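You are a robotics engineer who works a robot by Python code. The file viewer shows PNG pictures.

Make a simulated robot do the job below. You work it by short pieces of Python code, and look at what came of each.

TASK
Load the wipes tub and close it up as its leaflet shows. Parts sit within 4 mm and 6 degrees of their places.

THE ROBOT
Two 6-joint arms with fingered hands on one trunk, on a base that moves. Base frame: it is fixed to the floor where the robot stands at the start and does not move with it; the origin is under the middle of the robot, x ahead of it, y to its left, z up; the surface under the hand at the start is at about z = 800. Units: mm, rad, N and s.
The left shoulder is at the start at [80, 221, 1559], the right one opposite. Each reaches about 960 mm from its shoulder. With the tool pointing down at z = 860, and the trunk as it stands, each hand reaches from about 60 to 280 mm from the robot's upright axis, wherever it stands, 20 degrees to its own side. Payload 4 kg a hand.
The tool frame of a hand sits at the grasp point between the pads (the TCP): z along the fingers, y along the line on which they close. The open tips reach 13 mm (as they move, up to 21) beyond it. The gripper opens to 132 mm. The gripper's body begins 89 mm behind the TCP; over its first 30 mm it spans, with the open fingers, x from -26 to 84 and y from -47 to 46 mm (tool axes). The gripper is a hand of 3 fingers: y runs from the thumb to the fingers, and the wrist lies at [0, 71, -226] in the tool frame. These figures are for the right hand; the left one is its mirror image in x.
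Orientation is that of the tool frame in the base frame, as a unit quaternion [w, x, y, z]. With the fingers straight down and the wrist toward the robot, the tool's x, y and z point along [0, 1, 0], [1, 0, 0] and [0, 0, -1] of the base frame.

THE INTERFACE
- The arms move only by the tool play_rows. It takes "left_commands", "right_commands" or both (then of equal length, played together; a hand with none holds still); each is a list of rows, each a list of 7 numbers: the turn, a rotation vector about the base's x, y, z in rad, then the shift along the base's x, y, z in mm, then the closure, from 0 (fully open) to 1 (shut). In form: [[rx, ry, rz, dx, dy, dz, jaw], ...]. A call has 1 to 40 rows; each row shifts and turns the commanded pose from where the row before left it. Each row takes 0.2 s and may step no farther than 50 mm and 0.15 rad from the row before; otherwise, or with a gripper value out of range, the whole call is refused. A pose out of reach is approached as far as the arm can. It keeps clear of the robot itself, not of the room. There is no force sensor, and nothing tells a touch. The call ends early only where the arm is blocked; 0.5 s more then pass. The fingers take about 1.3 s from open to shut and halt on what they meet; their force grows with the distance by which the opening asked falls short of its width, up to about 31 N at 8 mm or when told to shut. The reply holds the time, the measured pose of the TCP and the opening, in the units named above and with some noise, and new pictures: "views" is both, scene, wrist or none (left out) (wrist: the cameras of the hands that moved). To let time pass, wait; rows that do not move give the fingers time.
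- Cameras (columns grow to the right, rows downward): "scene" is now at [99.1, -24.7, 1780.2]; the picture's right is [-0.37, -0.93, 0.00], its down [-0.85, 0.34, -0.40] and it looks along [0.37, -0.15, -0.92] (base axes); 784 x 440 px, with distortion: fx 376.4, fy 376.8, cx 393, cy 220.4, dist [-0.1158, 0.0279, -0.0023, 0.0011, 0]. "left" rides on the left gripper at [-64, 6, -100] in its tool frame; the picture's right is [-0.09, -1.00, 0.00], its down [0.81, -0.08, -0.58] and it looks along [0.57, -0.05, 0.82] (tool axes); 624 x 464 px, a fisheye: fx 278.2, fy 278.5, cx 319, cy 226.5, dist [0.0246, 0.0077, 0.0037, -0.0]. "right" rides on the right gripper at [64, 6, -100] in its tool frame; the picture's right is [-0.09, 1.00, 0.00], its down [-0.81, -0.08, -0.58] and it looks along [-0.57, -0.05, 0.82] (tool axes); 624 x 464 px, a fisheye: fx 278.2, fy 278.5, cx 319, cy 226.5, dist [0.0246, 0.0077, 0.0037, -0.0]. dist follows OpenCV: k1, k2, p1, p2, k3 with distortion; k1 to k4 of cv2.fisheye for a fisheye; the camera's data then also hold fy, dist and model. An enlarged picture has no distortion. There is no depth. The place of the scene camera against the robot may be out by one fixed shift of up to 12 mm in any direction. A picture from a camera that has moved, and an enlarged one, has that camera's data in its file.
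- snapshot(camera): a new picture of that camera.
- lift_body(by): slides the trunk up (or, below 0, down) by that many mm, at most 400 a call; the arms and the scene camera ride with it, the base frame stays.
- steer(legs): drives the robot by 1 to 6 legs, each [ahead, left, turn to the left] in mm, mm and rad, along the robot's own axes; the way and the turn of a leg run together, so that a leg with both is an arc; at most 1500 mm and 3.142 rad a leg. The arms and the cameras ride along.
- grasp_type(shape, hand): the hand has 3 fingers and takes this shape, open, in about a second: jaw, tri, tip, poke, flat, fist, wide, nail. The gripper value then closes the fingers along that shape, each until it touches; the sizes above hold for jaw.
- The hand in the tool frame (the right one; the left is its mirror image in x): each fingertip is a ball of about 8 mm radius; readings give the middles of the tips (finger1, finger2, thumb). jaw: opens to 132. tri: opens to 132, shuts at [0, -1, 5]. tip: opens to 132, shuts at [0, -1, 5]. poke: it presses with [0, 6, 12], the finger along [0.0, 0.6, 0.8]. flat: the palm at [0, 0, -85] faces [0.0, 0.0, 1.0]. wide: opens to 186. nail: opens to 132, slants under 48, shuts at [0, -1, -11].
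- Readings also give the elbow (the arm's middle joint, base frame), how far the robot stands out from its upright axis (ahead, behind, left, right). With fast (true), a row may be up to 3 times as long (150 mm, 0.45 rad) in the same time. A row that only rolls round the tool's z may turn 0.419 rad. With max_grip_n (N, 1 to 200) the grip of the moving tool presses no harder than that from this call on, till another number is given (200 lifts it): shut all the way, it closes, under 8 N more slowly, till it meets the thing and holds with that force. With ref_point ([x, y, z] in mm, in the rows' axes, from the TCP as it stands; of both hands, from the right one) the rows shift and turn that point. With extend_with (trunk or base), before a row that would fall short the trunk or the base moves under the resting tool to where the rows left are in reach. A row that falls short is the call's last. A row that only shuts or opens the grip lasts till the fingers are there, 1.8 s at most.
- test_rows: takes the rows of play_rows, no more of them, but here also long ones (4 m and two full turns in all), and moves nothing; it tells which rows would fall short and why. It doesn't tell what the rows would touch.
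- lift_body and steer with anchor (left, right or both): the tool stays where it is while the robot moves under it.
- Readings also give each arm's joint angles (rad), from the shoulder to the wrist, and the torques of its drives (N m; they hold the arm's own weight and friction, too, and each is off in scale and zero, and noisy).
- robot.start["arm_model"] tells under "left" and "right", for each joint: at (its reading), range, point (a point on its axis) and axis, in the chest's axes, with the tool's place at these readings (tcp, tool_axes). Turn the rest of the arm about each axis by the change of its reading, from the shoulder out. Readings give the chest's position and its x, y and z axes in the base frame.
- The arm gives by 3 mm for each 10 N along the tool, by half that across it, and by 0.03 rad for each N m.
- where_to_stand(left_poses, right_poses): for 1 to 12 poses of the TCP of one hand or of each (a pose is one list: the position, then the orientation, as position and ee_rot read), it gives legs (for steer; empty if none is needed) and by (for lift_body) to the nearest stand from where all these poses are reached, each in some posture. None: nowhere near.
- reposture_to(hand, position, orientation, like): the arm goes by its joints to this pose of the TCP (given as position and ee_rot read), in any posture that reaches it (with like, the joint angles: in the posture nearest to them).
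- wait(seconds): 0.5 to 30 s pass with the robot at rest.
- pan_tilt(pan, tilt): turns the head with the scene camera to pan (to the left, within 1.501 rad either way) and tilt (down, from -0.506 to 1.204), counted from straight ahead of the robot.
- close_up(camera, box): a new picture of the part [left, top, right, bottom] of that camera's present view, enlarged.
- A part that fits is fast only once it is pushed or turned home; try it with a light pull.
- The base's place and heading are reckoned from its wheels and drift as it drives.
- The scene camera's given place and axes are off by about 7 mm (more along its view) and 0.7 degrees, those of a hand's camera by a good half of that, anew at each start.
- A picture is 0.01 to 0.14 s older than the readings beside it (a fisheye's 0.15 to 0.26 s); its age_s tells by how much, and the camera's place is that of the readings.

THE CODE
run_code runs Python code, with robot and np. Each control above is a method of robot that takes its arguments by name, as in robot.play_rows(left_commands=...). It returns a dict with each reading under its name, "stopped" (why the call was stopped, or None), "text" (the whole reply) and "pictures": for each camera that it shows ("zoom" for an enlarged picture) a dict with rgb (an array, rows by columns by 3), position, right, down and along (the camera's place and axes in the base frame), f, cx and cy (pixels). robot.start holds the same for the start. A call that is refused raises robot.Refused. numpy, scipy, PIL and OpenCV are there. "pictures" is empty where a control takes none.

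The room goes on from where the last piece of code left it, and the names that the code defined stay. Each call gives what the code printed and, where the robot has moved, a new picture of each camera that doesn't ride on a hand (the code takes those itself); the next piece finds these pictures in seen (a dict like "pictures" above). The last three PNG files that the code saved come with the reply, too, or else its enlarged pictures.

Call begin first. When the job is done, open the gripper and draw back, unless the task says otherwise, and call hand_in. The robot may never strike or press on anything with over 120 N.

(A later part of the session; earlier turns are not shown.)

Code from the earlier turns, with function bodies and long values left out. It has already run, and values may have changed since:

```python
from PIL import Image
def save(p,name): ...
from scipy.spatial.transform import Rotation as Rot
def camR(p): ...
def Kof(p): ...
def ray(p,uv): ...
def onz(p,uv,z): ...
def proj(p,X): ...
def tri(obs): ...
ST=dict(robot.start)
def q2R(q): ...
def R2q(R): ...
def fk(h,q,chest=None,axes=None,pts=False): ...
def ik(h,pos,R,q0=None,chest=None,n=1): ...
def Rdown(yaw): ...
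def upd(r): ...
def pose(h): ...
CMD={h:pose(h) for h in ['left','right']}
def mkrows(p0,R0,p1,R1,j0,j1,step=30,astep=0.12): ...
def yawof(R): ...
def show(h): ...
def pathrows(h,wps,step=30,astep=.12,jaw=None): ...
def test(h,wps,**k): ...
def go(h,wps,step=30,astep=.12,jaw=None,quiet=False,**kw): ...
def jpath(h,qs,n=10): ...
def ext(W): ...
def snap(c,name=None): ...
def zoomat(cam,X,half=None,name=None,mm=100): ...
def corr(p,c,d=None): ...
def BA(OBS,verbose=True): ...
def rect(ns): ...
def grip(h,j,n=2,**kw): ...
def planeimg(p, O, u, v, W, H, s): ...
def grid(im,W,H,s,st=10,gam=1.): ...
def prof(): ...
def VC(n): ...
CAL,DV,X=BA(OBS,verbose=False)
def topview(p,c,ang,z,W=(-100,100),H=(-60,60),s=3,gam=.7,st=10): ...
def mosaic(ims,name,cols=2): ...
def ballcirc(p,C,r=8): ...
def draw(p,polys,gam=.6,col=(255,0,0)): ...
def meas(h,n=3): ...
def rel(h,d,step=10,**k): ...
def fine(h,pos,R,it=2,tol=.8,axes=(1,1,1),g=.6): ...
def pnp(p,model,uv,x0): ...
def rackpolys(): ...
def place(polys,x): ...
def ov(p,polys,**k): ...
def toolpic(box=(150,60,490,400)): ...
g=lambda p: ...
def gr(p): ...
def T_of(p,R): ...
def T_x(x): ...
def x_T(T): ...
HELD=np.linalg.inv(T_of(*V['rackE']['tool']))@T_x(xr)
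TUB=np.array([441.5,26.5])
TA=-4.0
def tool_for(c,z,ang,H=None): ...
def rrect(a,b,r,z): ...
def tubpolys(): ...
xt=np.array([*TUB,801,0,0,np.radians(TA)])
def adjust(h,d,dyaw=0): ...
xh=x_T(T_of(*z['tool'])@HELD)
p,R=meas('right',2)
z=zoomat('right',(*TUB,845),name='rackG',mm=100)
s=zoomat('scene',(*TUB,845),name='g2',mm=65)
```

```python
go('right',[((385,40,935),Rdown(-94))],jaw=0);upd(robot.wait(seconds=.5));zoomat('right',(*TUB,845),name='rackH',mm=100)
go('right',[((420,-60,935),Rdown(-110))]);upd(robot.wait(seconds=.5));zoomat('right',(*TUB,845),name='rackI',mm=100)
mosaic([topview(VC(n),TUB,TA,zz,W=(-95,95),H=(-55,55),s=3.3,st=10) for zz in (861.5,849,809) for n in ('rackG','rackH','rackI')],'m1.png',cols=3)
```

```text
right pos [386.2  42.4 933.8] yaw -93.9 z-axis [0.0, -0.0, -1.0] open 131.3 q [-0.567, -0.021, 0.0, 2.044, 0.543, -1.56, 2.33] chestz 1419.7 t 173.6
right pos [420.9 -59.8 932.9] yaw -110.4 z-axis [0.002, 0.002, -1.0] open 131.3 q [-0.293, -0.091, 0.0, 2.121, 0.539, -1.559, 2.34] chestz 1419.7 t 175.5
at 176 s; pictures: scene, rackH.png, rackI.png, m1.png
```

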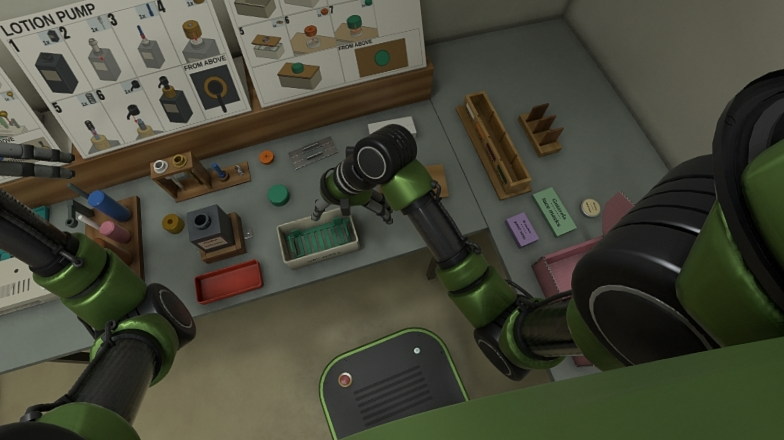

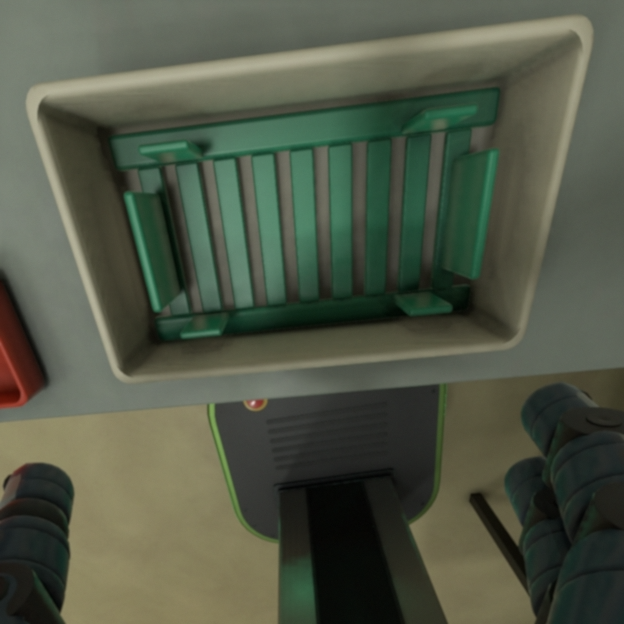

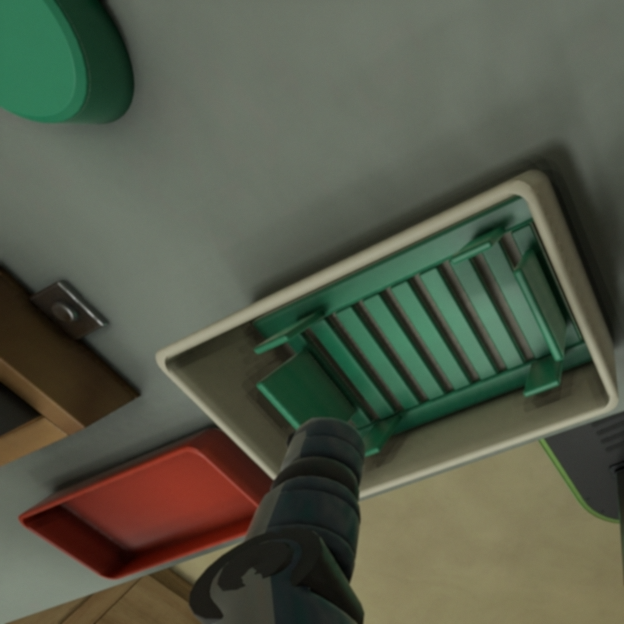

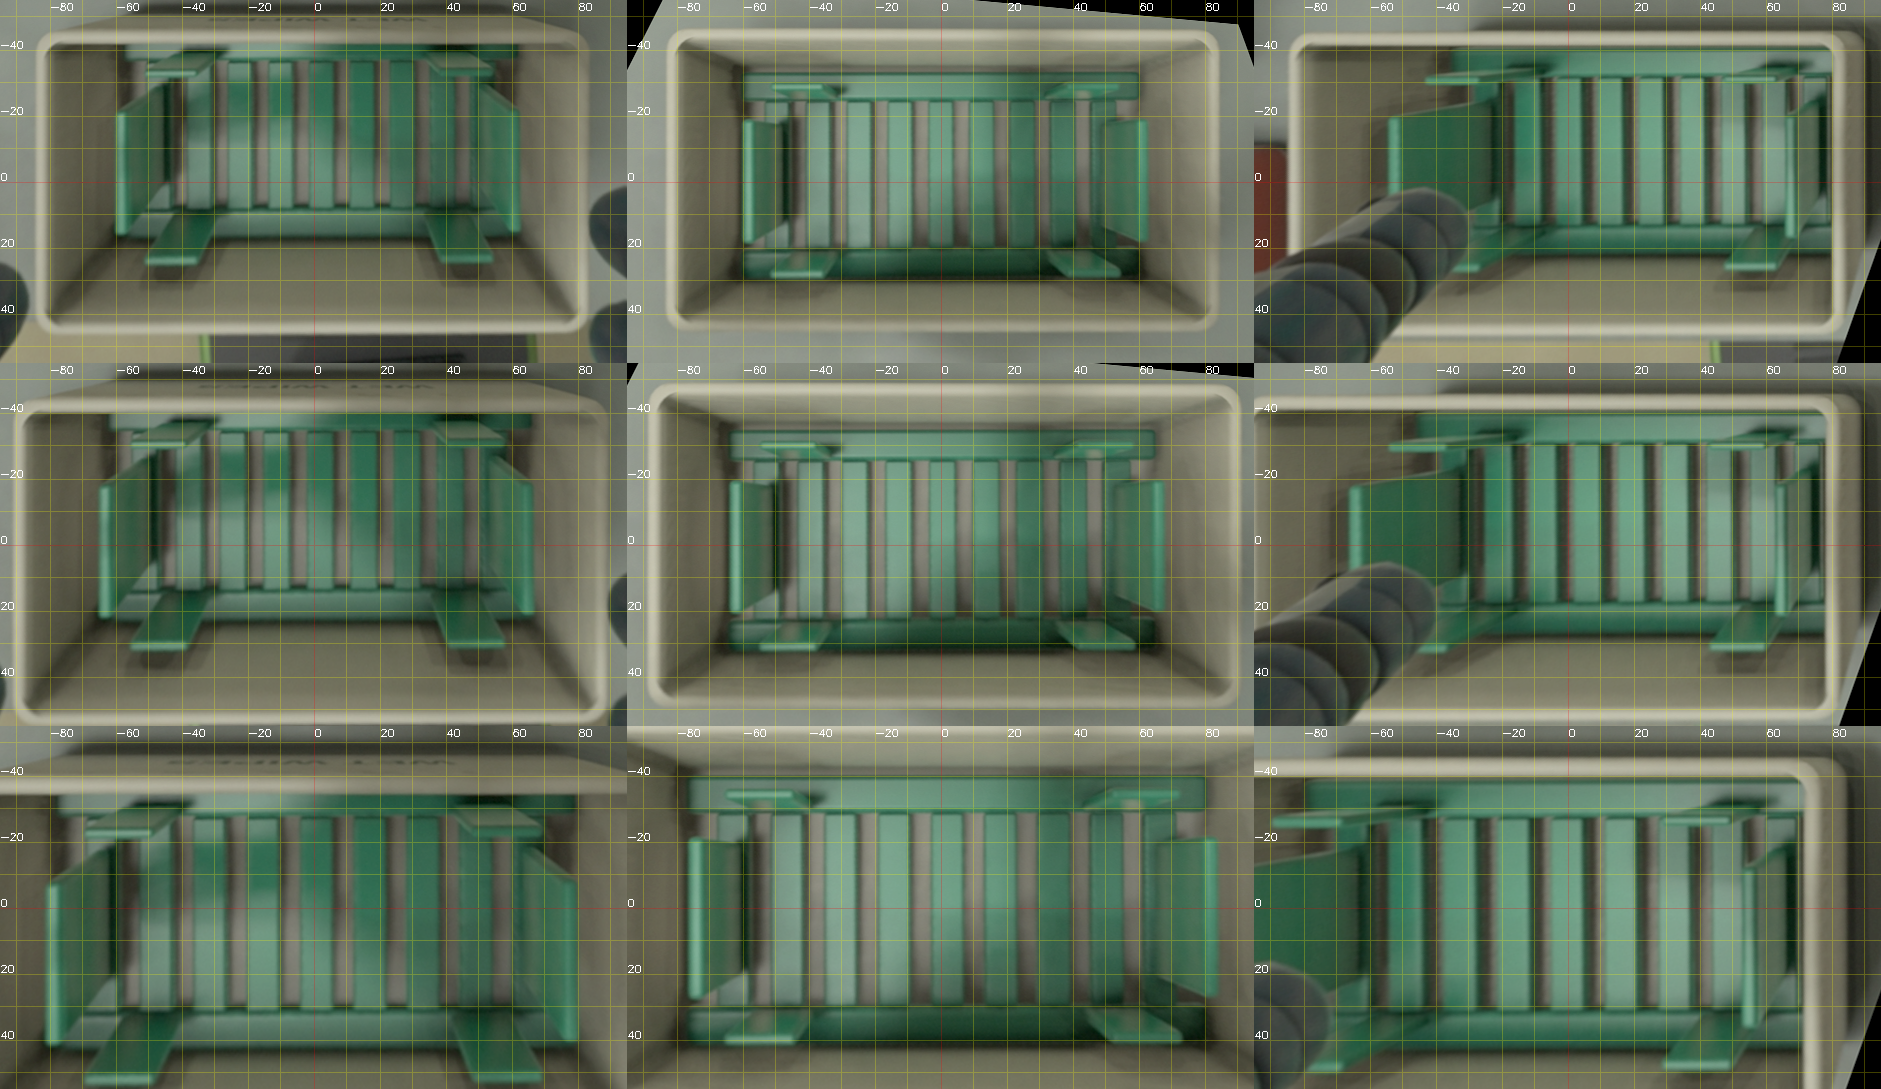

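```python
s=zoomat('scene',(740,-400,860),name='g2',mm=90)
WP=np.array([666.5,-242.5]);WA=-9.0;Rg=Rdown(WA-90)
test('right',[((560,-180,935),Rg),((640,-240,920),Rg),((*WP,880),Rg),((*WP,826),Rg)])
go('right',[((560,-180,935),Rg),((640,-240,920),Rg)],step=30);upd(robot.wait(seconds=.5))
zoomat('right',(*WP,826),name='wipesD',mm=85)
s2=zoomat('scene',(690,-240,950),name='g1',mm=130)
```

```text
every row is in reach
right fingertips at the last pose, as now bent (base frame): [[668.0, -317.0, 820.0], [644.0, -313.0, 820.0], [680.0, -168.0, 821.0]]
right pos [ 641.1 -239.6  917.8] yaw -99.1 z-axis [0.002, 0.002, -1.0] open 131.3 q [0.162, 0.494, 0.0, 1.297, 0.712, -1.737, 1.709] chestz 1419.2 t 178.9
at 179 s; pictures: scene, g2.png, wipesD.png, g1.png
```

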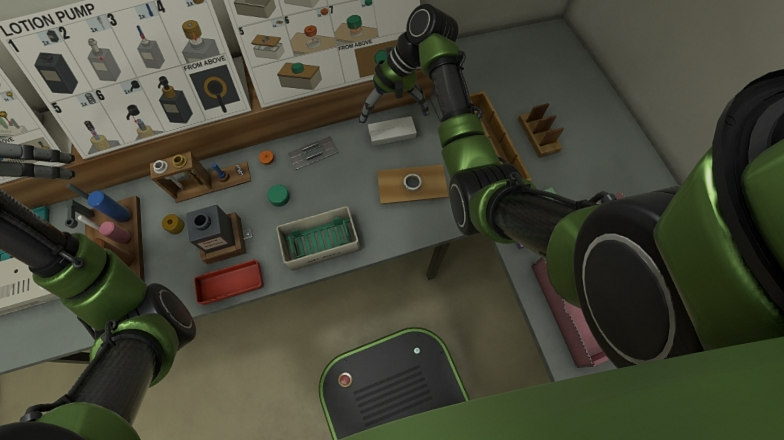

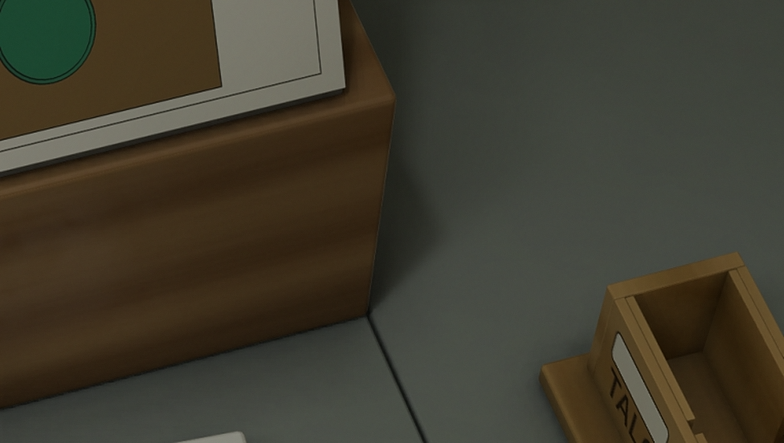

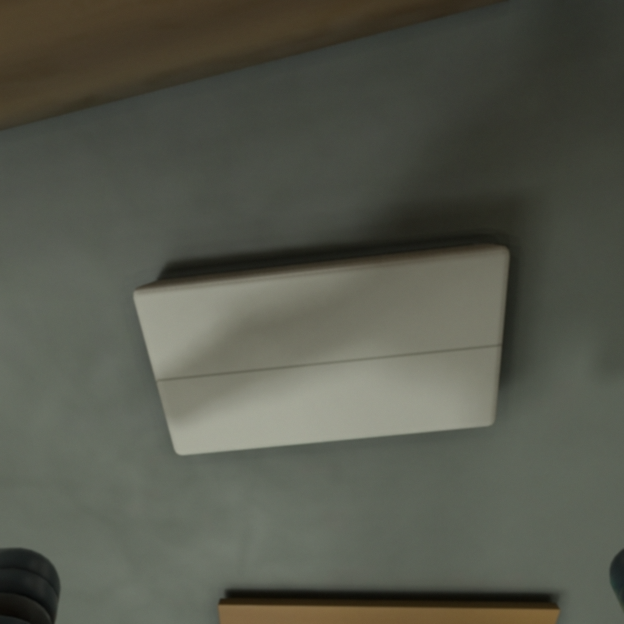

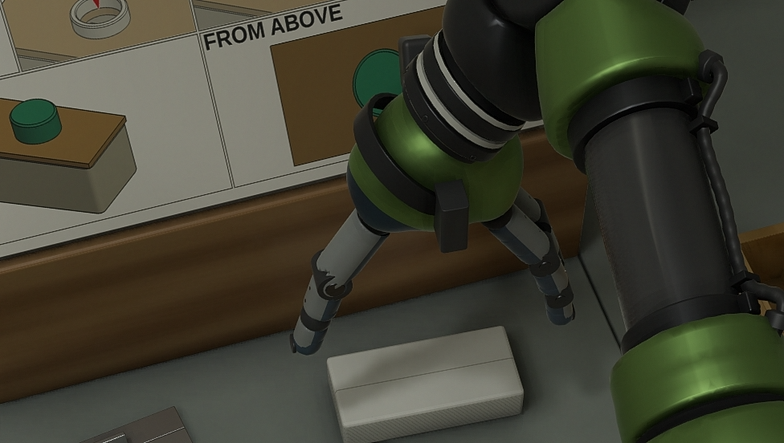

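```python
b=onz(s,[(368,316)],801)[0];print('ledge bottom',b)
for zz in (880,890,900,910,920): print(zz,onz(s,[(395,99),(345,92)],zz).round(1).tolist())
print(onz(VC('wipesD'),[(0,129),(505,0)],801))
mosaic([topview(VC(n),WP,WA,826,W=(-75,75),H=(-40,40),s=4,st=5) for n in ('wipesD','wipesC','wipesB','wipesA')],'m1.png')
```

```text
ledge bottom [ 749.02 -398.69  801.  ]
880 [[785.4, -418.7, 880.0], [796.2, -401.5, 880.0]]
890 [[776.3, -413.6, 890.0], [787.0, -396.5, 890.0]]
900 [[767.2, -408.4, 900.0], [777.8, -391.6, 900.0]]
910 [[758.2, -403.2, 910.0], [768.6, -386.6, 910.0]]
920 [[749.1, -398.0, 920.0], [759.4, -381.6, 920.0]]
[[ 752.09 -162.29  801.  ]
 [ 741.03 -315.62  801.  ]]
at 179 s; pictures: m1.png
```

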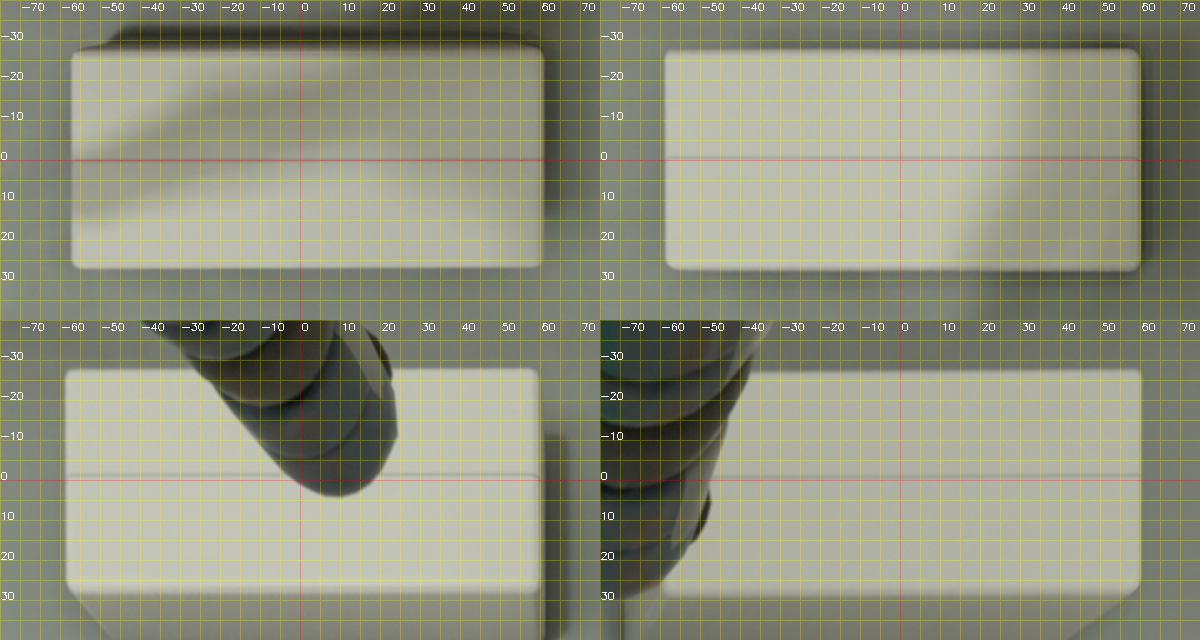

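```python
def exy(ang): a=np.radians(ang);return np.array([np.cos(a),np.sin(a),0]),np.array([-np.sin(a),np.cos(a),0])
ex,ey=exy(WA);WP=np.array([666.9,-241.7])
Rg=Rot.from_rotvec(-np.radians(6)*ey).as_matrix()@Rdown(WA-90)
pg=np.r_[WP,822.0]-5*ex-Rg@[0,-.5,4.7];print(pg, pg+Rg@[84,6,-89],pg+Rg@[84,6,-120])
go('right',[(pg+[0,0,35],Rg)],step=15);fine('right',pg+[0,0,35],Rg)
rel('right',(0,0,-20),step=7);upd(robot.wait(seconds=.5));show('right')
zoomat('right',(*WP,826),name='g1',mm=85);zoomat('scene',(690,-240,880),name='g2',mm=110)
```

```text
[ 661.4  -241.33  826.67] [ 733.78 -258.87  923.97] [ 730.58 -258.37  954.8 ]
right pos [ 661.6 -240.1  859.3] yaw -99.1 z-axis [0.103, -0.014, -0.995] open 131.3 q [0.157, 0.482, 0.0, 1.143, 0.698, -1.529, 1.538] chestz 1419.2 t 180.9
fine [ 661.75 -240.95  861.  ] yaw -99.07 err [-0.35 -0.38  0.67] [-0.12  0.11  0.07]
right pos [ 661.3 -239.2  842.1] yaw -99.1 z-axis [0.105, -0.014, -0.994] open 131.3 q [0.157, 0.485, 0.0, 1.086, 0.702, -1.487, 1.501] chestz 1419.2 t 186.1
right pos [ 661.1 -239.4  841.8] yaw -99.1 z-axis [0.105, -0.014, -0.994] open 131.3 q [0.157, 0.485, 0.0, 1.086, 0.702, -1.487, 1.501] chestz 1419.2 t 186.6
at 187 s; pictures: scene, g1.png, g2.png
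```

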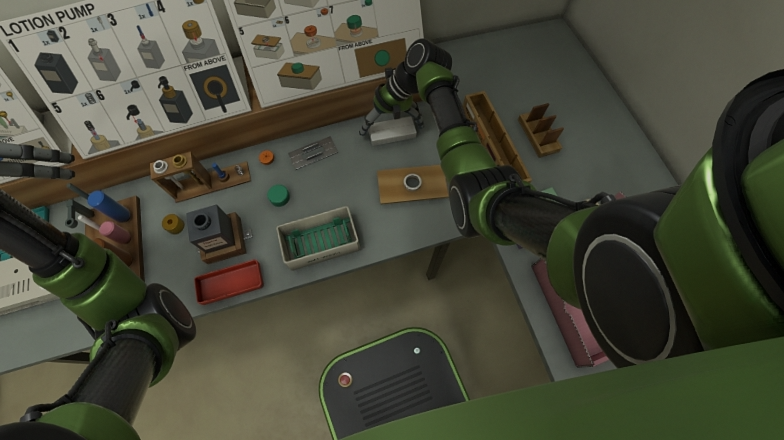

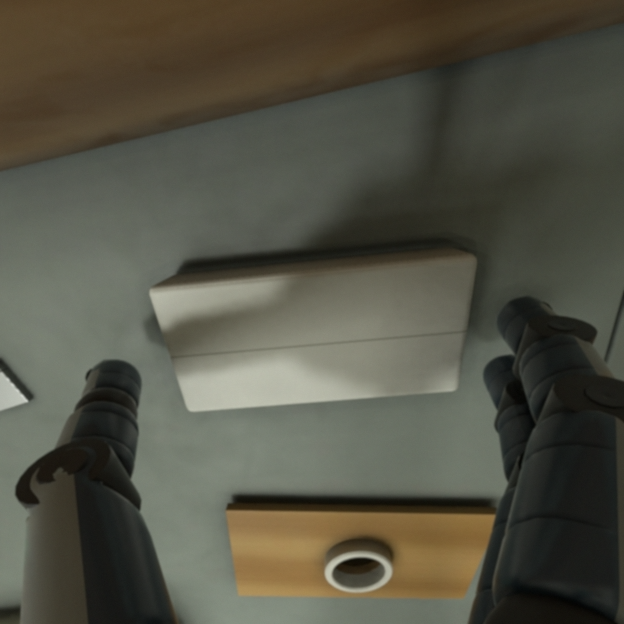

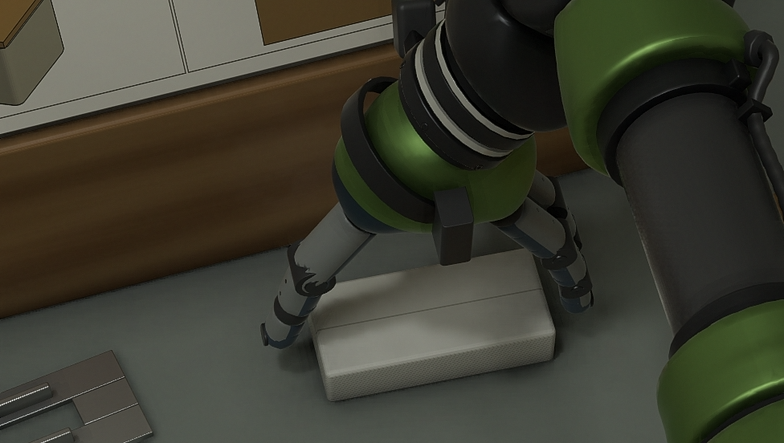

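```python
rel('right',(0,-1.5,-15),step=5);fine('right',pg,Rg,it=1)
grip('right',.3,n=4,max_grip_n=16);upd(robot.wait(seconds=1));show('right');print(ST['right_fingertips'])
rel('right',(0,0,6),step=3);upd(robot.wait(seconds=.5));A=toolpic();upd(robot.wait(seconds=5));show('right');B=toolpic()
zoomat('right',(*WP,832),name='wipesE',mm=85);zoomat('scene',(*WP,830),name='g2',mm=60)
mosaic([draw(B,[]),np.dstack([g(A),g(B),g(B)])],'m1.png')
```

```text
right pos [ 661.5 -243.1  826.6] yaw -99.1 z-axis [0.105, -0.014, -0.994] open 131.3 q [0.159, 0.496, 0.0, 1.023, 0.705, -1.449, 1.466] chestz 1419.2 t 187.8
fine [ 662.1  -241.8   825.45] yaw -99.07 err [-0.7   0.47  1.22] [-0.12  0.11  0.07]
jaw 0.3 open 115.5 [[11.6, 65.6, 5.7], [-12.1, 66.8, 6.6], [0.3, -66.0, 4.2]]
right pos [ 662.1 -241.8  825.1] yaw -99.1 z-axis [0.103, -0.016, -0.995] open 115.5 q [0.159, 0.496, 0.0, 1.025, 0.703, -1.449, 1.468] chestz 1419.1 t 192.8
[[11.6, 65.6, 5.7], [-12.1, 66.8, 6.6], [0.3, -66.0, 4.2]]
right pos [ 662.7 -241.5  830.2] yaw -99.1 z-axis [0.103, -0.014, -0.995] open 115.5 q [0.157, 0.492, 0.0, 1.047, 0.703, -1.463, 1.482] chestz 1419.1 t 194.3
right pos [ 662.8 -241.2  830.6] yaw -99.1 z-axis [0.103, -0.014, -0.995] open 115.5 q [0.157, 0.492, 0.0, 1.049, 0.703, -1.463, 1.482] chestz 1419.1 t 199.8
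at 200 s; pictures: scene, wipesE.png, g2.png, m1.png
```

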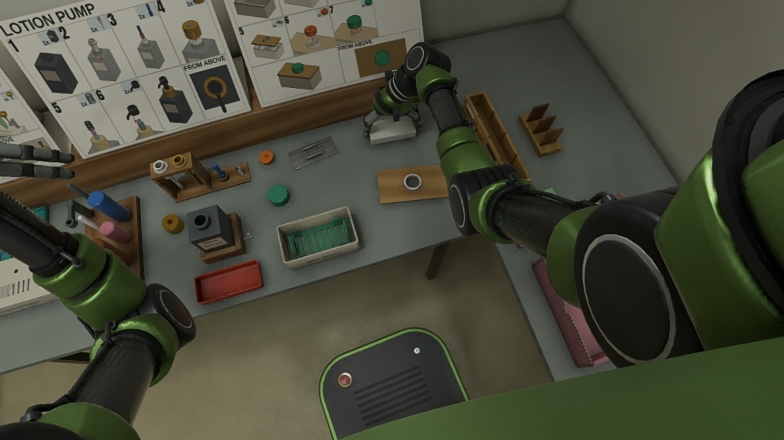

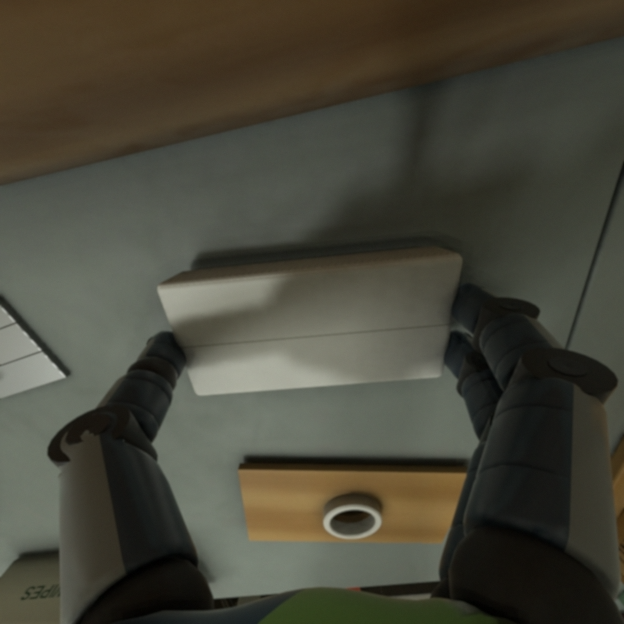

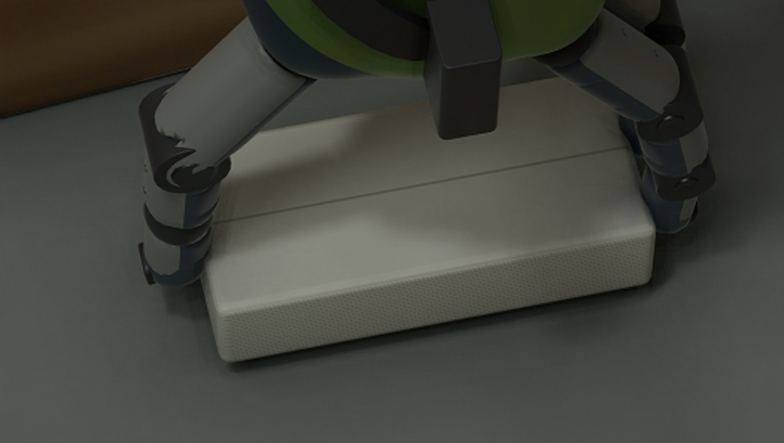

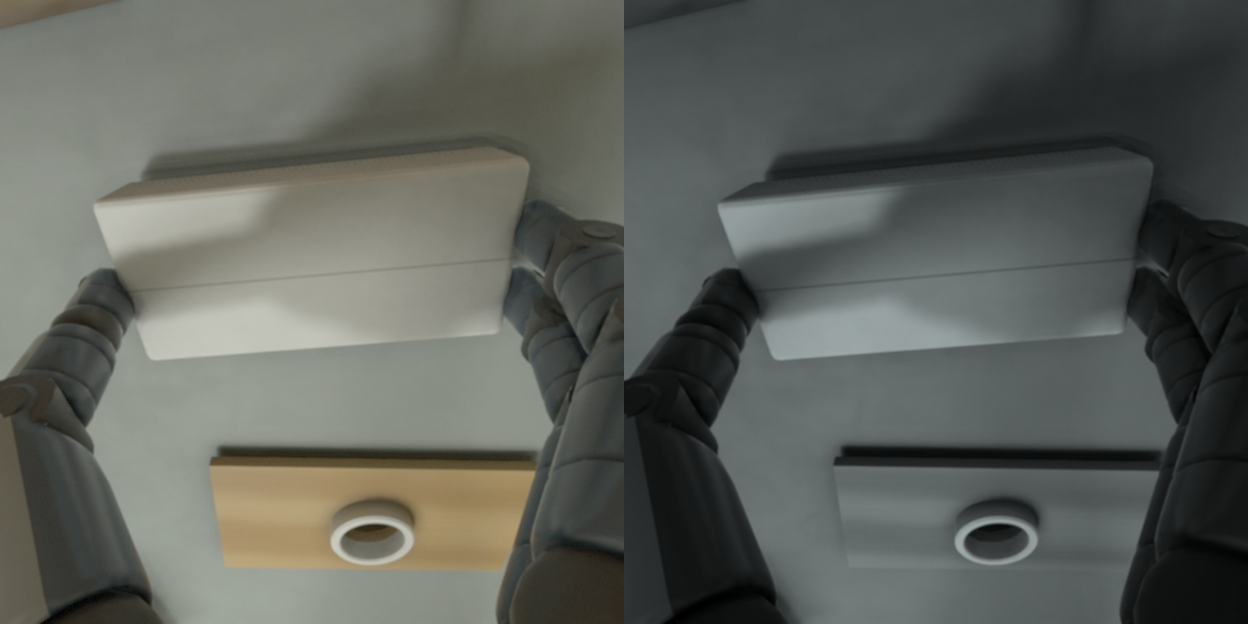

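```python
B['tool']=pose('right');Bc=corr(B,CAL)
wm=[(27.3,59.3,25.5),(27.3,-59.3,25.5),(-27.3,-59.3,25.5),(-27.3,59.3,25.5),(0,59.3,25.5),(0,-59.3,25.5),(27.3,59.3,0),(27.3,-59.3,0)]
xw=pnp(Bc,wm,[(92,204),(531,159),(500,333),(150,361),(129,291),(511,258),(131,182),(493,145)],[*WP,806,0,0,np.radians(WA)])
HELD=np.linalg.inv(T_of(*B['tool']))@T_x(xw);print(HELD)
def boxpolys(a,b,h): return [np.array([(a,b,z),(a,-b,z),(-a,-b,z),(-a,b,z)]) for z in (0,h)]
RC=np.array([441.1,26.1])
p1,R1_=tool_for(RC,875,TA);print(p1,yawof(R1_),R1_[:,2])
test('right',[((655,-240,p1[2]),None),(p1,R1_)])
```

```text
pnp [ 666.78 -241.67  804.67] [-0.15 -0.78 -8.66] rms 1.44
[[ 1.   -0.01  0.09  1.29]
 [-0.01 -1.   -0.   -0.1 ]
 [ 0.09  0.   -1.   26.2 ]
 [ 0.    0.    0.    1.  ]]
[437.45  26.18 900.98] -94.41681401979542 [ 0.09 -0.   -1.  ]
every row is in reach
right fingertips at the last pose, as now bent (base frame): [[446.0, -40.0, 895.0], [422.0, -38.0, 892.0], [444.0, 93.0, 895.0]]
at 200 s; pictures: scene
```

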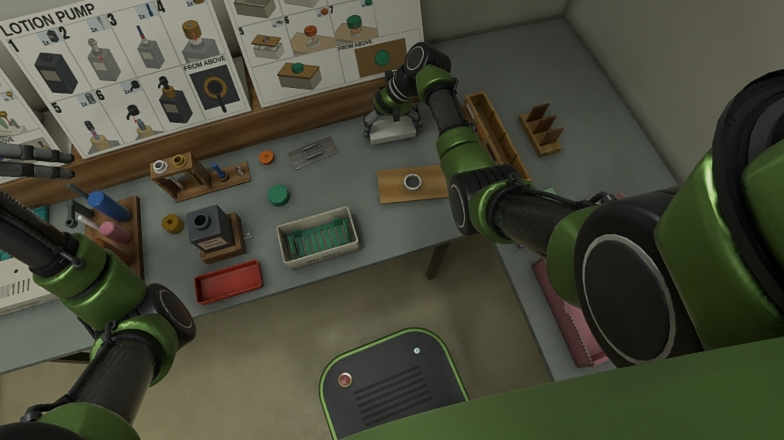

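```python
go('right',[((655,-240,p1[2]),None)],step=15);go('right',[(p1,R1_)],step=20)
p2,_=tool_for(RC,866,TA);go('right',[(p2,R1_)],step=5);fine('right',p2,R1_)
p2,_=tool_for(RC,853,TA);go('right',[(CMD['right'][0]+[0,0,-13],None)],step=4);meas('right',2)
z=zoomat('right',(*TUB,865),name='wipesF',mm=100);s=zoomat('scene',(*TUB,865),name='g2',mm=65)
xh=x_T(T_of(*z['tool'])@HELD);print(xh[:3],np.degrees(xh[3:]))
xrk=np.array([*RC,804.5,0,0,np.radians(TA)])
Image.fromarray(ov(VC('wipesF'),place(rackpolys(),xrk)+place(tubpolys(),xt)+place(boxpolys(27.3,59.3,25.5),xh))).save('m1.png')
mosaic([topview(s,TUB,TA,zz,W=(-90,100),H=(-70,50),s=6,st=5) for zz in (xh[2],xh[2]+25.5)],'m2.png',cols=1)
```

```text
right pos [ 656.1 -239.1  899.7] yaw -99.1 z-axis [0.105, -0.014, -0.994] open 115.5 q [0.155, 0.464, 0.0, 1.288, 0.698, -1.623, 1.618] chestz 1419.1 t 201.3
right pos [438.3  27.6 899.6] yaw -94.6 z-axis [0.096, -0.002, -0.995] open 114.8 q [-0.494, 0.002, 0.0, 1.915, 0.534, -1.438, 2.169] chestz 1419.6 t 205.9
right pos [438.8  27.7 889.5] yaw -94.6 z-axis [0.092, -0.002, -0.996] open 114.8 q [-0.492, -0.002, 0.0, 1.89, 0.536, -1.415, 2.155] chestz 1419.6 t 206.8
fine [436.7   27.1  892.25] yaw -94.11 err [ 0.75 -0.92 -0.27] [-0.2  -0.02 -0.3 ]
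right pos [437.8  26.8 879.2] yaw -94.1 z-axis [0.09, 0.001, -0.996] open 114.8 q [-0.492, -0.007, 0.0, 1.866, 0.543, -1.396, 2.131] chestz 1419.6 t 212.3
[441.55  26.83 853.32] [ 0.2   0.03 -3.7 ]
at 213 s; pictures: scene, g2.png, m1.png, m2.png
```

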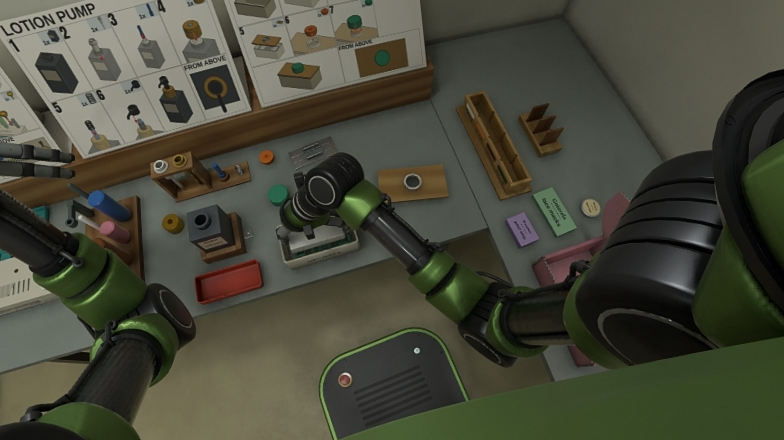

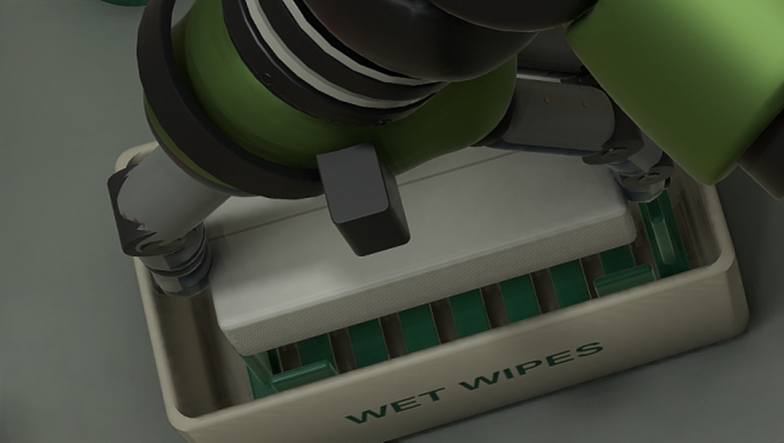

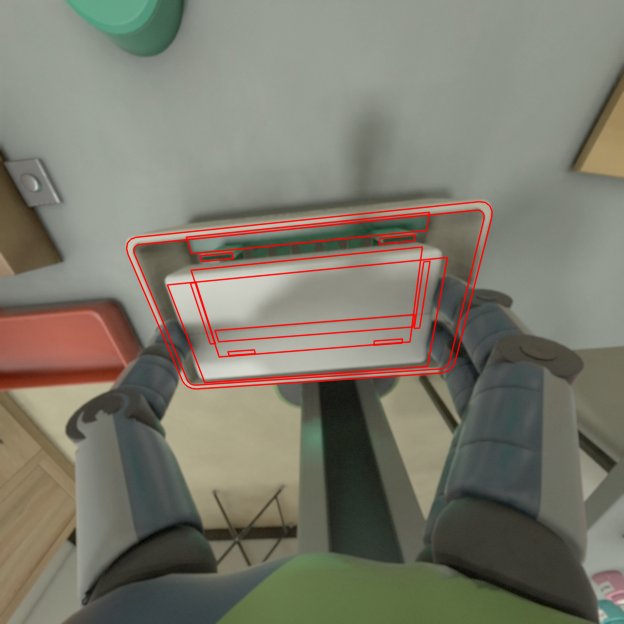

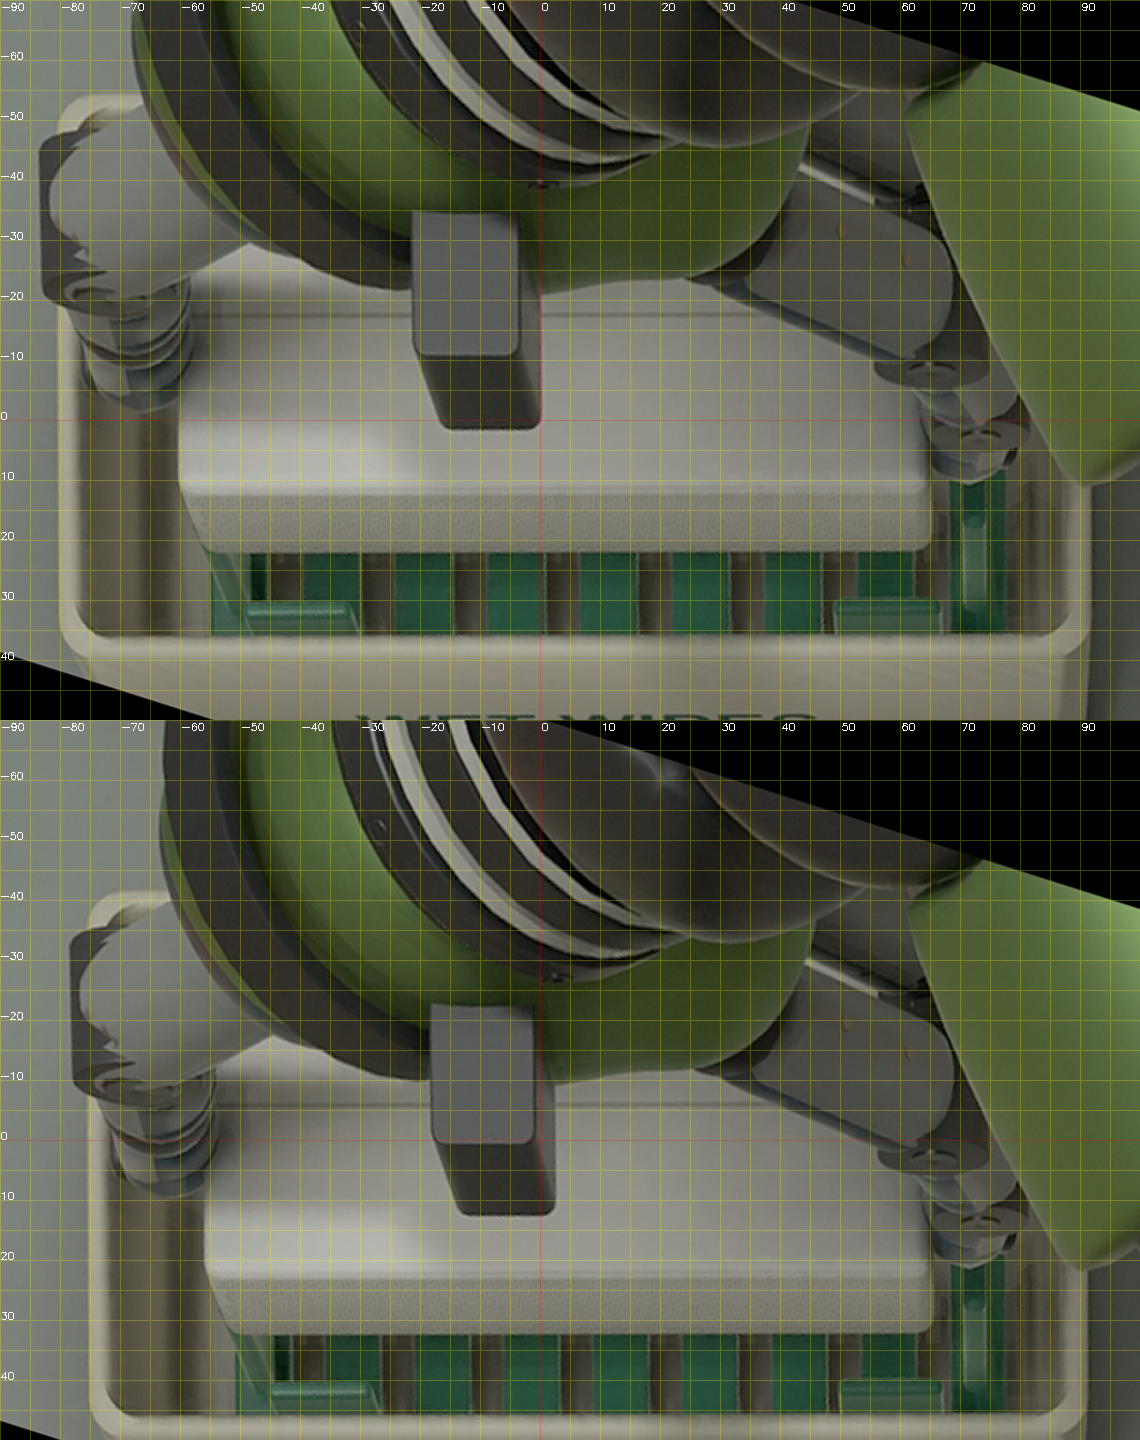

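```python
adjust('right',(-1.8,-2.2,0),-.1)
s=zoomat('scene',(*TUB,865),mm=65);z=zoomat('right',(*TUB,865),name='wipesF',mm=85)
xh=x_T(T_of(*z['tool'])@HELD);print(xh[:3],np.degrees(xh[3:]))
mosaic([topview(s,TUB,TA,851,W=(-90,100),H=(-60,50),s=6,st=5),topview(VC('wipesF'),TUB,TA,851,W=(-95,95),H=(-55,55),s=6,st=5)],'m2.png',cols=1)
```

```text
fine [435.2  23.9 879.8] yaw -94.01 err [ 0.9  0.7 -0.5] [ 0.23 -0.01 -0.2 ]
[438.84  23.83 853.82] [-0.04  0.03 -3.59]
at 219 s; pictures: scene, wipesF.png, m2.png
```

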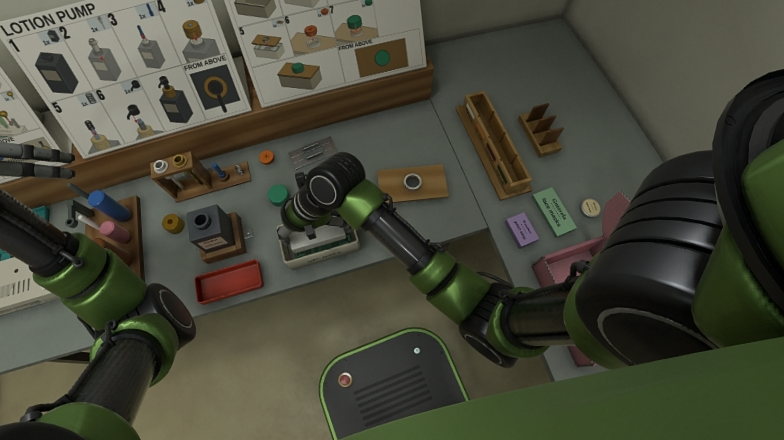

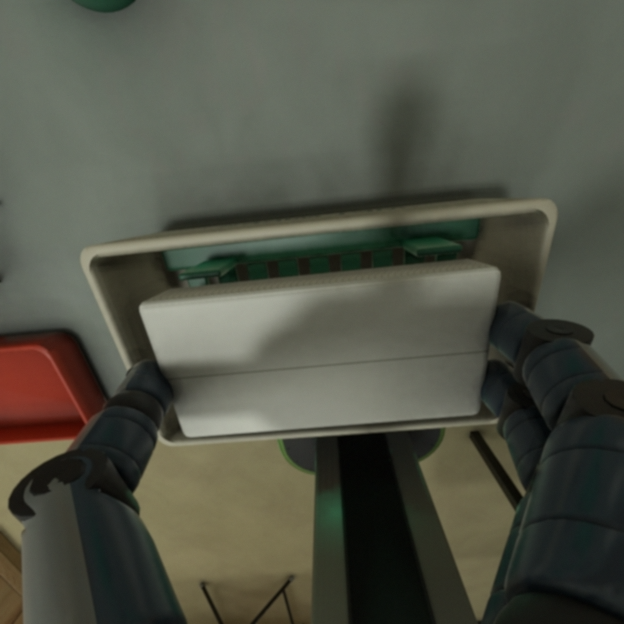

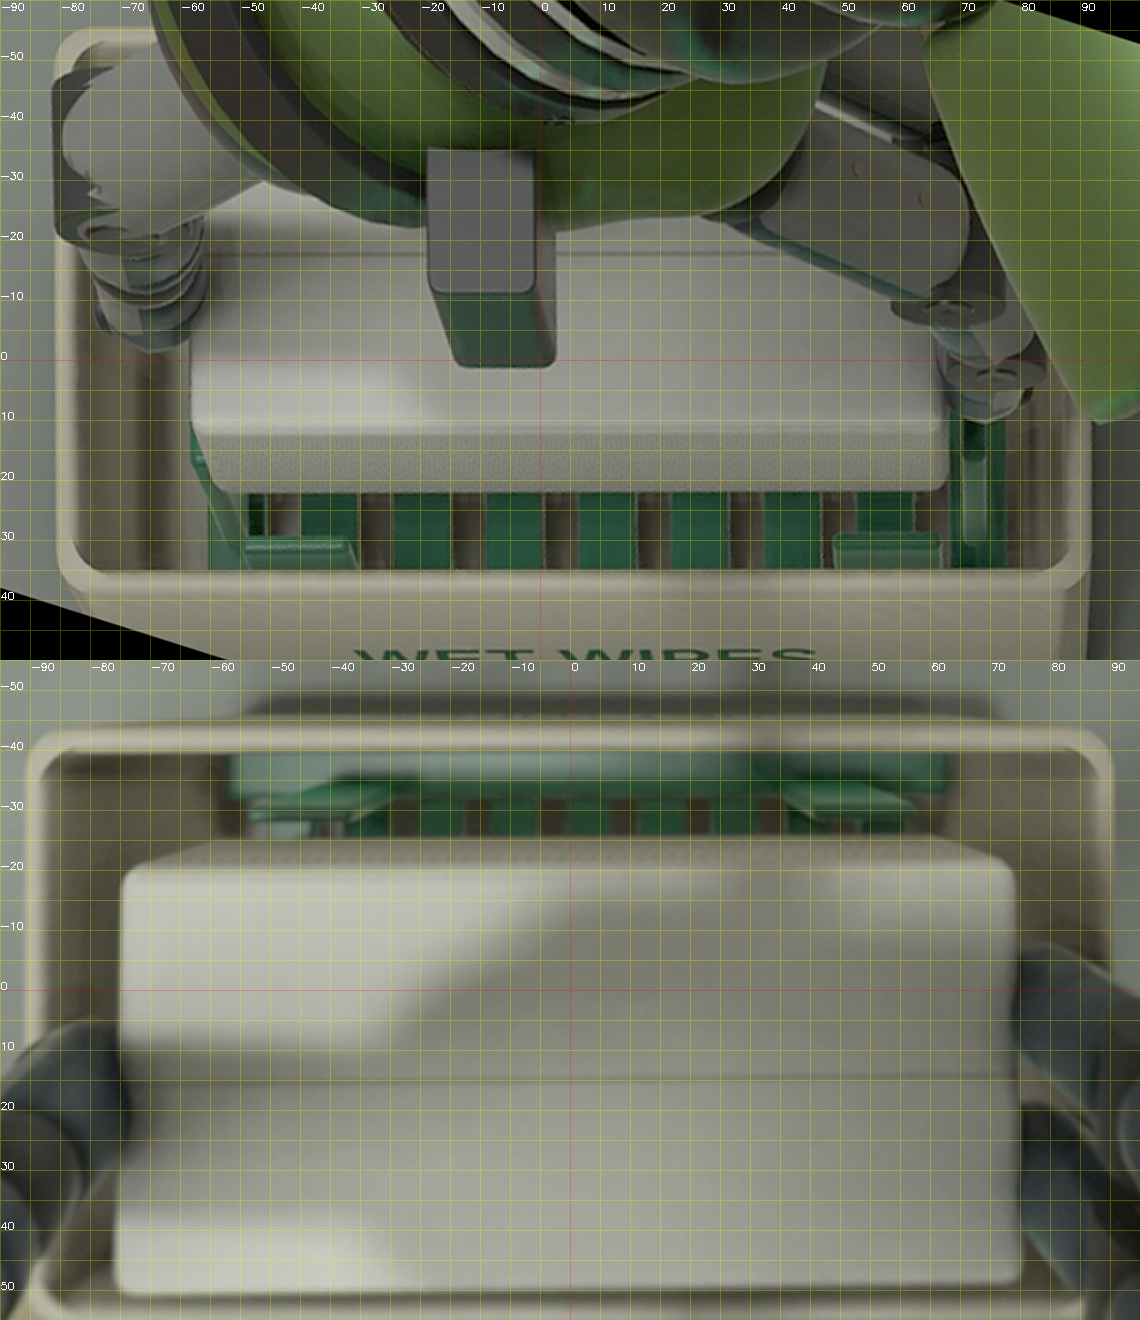

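```python
rel('right',(0.5,0,-8),step=2);meas('right',2);show('right')
rel('right',(0,0,-6),step=2);meas('right',2);show('right');print(CMD['right'][0],ST['right_fingertips'])
s=zoomat('scene',(*TUB,865),name='g2',mm=65);z=zoomat('right',(*TUB,865),name='wipesF',mm=85)
```

```text
right pos [437.9  25.1 873.7] yaw -94.0 z-axis [0.09, -0.003, -0.996] open 114.8 q [-0.487, -0.012, 0.0, 1.852, 0.546, -1.386, 2.121] chestz 1419.5 t 220.5
right pos [437.9  25.1 873.6] yaw -94.0 z-axis [0.09, -0.003, -0.996] open 114.8 q [-0.487, -0.012, 0.0, 1.85, 0.546, -1.384, 2.119] chestz 1419.6 t 221.5
right pos [437.6  24.3 866. ] yaw -94.0 z-axis [0.09, -0.005, -0.996] open 114.8 q [-0.487, -0.014, 0.0, 1.834, 0.548, -1.37, 2.11] chestz 1419.5 t 222.4
right pos [437.7  24.2 866.1] yaw -94.0 z-axis [0.09, -0.003, -0.996] open 114.8 q [-0.487, -0.014, 0.0, 1.834, 0.548, -1.37, 2.11] chestz 1419.5 t 223.4
[436.23  24.01 868.05] [[12.0, 65.0, 5.0], [-12.5, 64.5, 4.9], [0.3, -66.0, 4.2]]
at 223 s; pictures: scene, g2.png, wipesF.png
```

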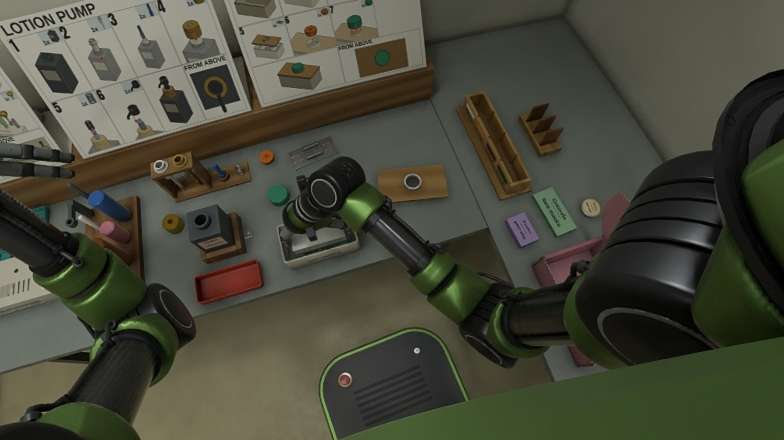

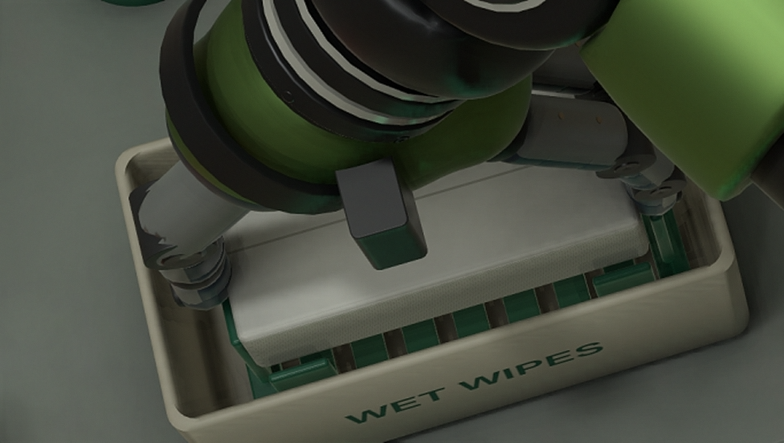

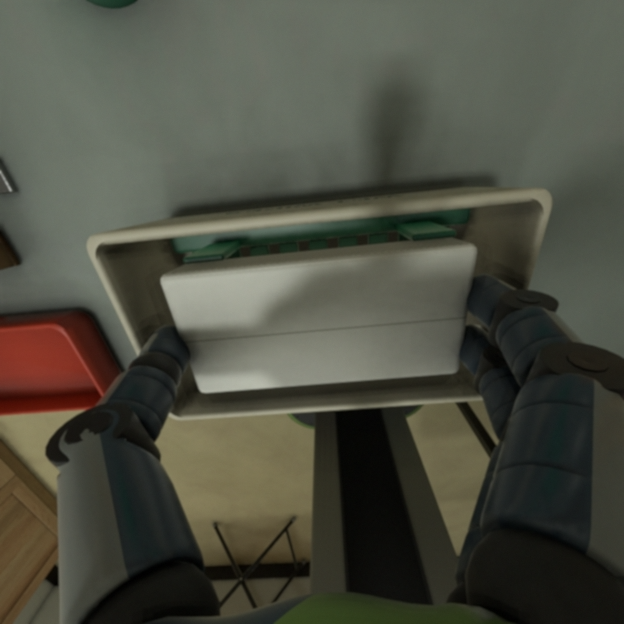

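```python
rel('right',(-1.2,0,-2.5),step=1.5);meas('right',1);show('right')
grip('right',.115,n=4);grip('right',.075,n=5);upd(robot.wait(seconds=.5));print(ST['right_opening'],ST['right_fingertips'])
rel('right',(0,0,20),step=5);go('right',[((385,30,935),Rdown(-94))],step=20,max_grip_n=200);upd(robot.wait(seconds=.5))
z=zoomat('right',(*TUB,845),name='wipesG',mm=100);s=zoomat('scene',(*TUB,845),name='g2',mm=65)
Image.fromarray(ov(VC('wipesG'),place(rackpolys()[1:4]+rackpolys()[5:],xrk)+place(tubpolys(),xt)+place(boxpolys(27.3,59.3,25.5)[1:],xrk+[0,0,5,0,0,0]))).save('m1.png')
```

```text
right pos [436.5  25.6 865.2] yaw -94.0 z-axis [0.09, -0.005, -0.996] open 114.8 q [-0.489, -0.016, 0.0, 1.833, 0.546, -1.365, 2.11] chestz 1419.6 t 224.0
right pos [436.2  25.6 864.8] yaw -93.9 z-axis [0.09, -0.007, -0.996] open 114.8 q [-0.49, -0.016, 0.0, 1.833, 0.545, -1.367, 2.11] chestz 1419.6 t 224.5
jaw 0.115 open 118.8 [[11.7, 68.0, 5.6], [-12.3, 66.7, 5.9], [0.2, -68.2, 4.3]]
jaw 0.075 open 123.0 [[11.7, 68.9, 5.0], [-12.3, 70.0, 5.1], [-0.3, -69.7, 4.2]]
122.5 [[11.7, 68.9, 5.0], [-12.0, 68.4, 5.6], [-0.3, -69.7, 4.2]]
right pos [436.5  25.1 884.9] yaw -94.1 z-axis [0.088, -0.003, -0.996] open 122.7 q [-0.489, -0.009, 0.0, 1.881, 0.543, -1.412, 2.138] chestz 1419.6 t 229.1
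right pos [385.8  30.7 935.4] yaw -94.0 z-axis [-0.0, -0.002, -1.0] open 122.7 q [-0.543, -0.035, 0.0, 2.065, 0.552, -1.576, 2.318] chestz 1419.6 t 230.4
at 231 s; pictures: scene, wipesG.png, g2.png, m1.png
```

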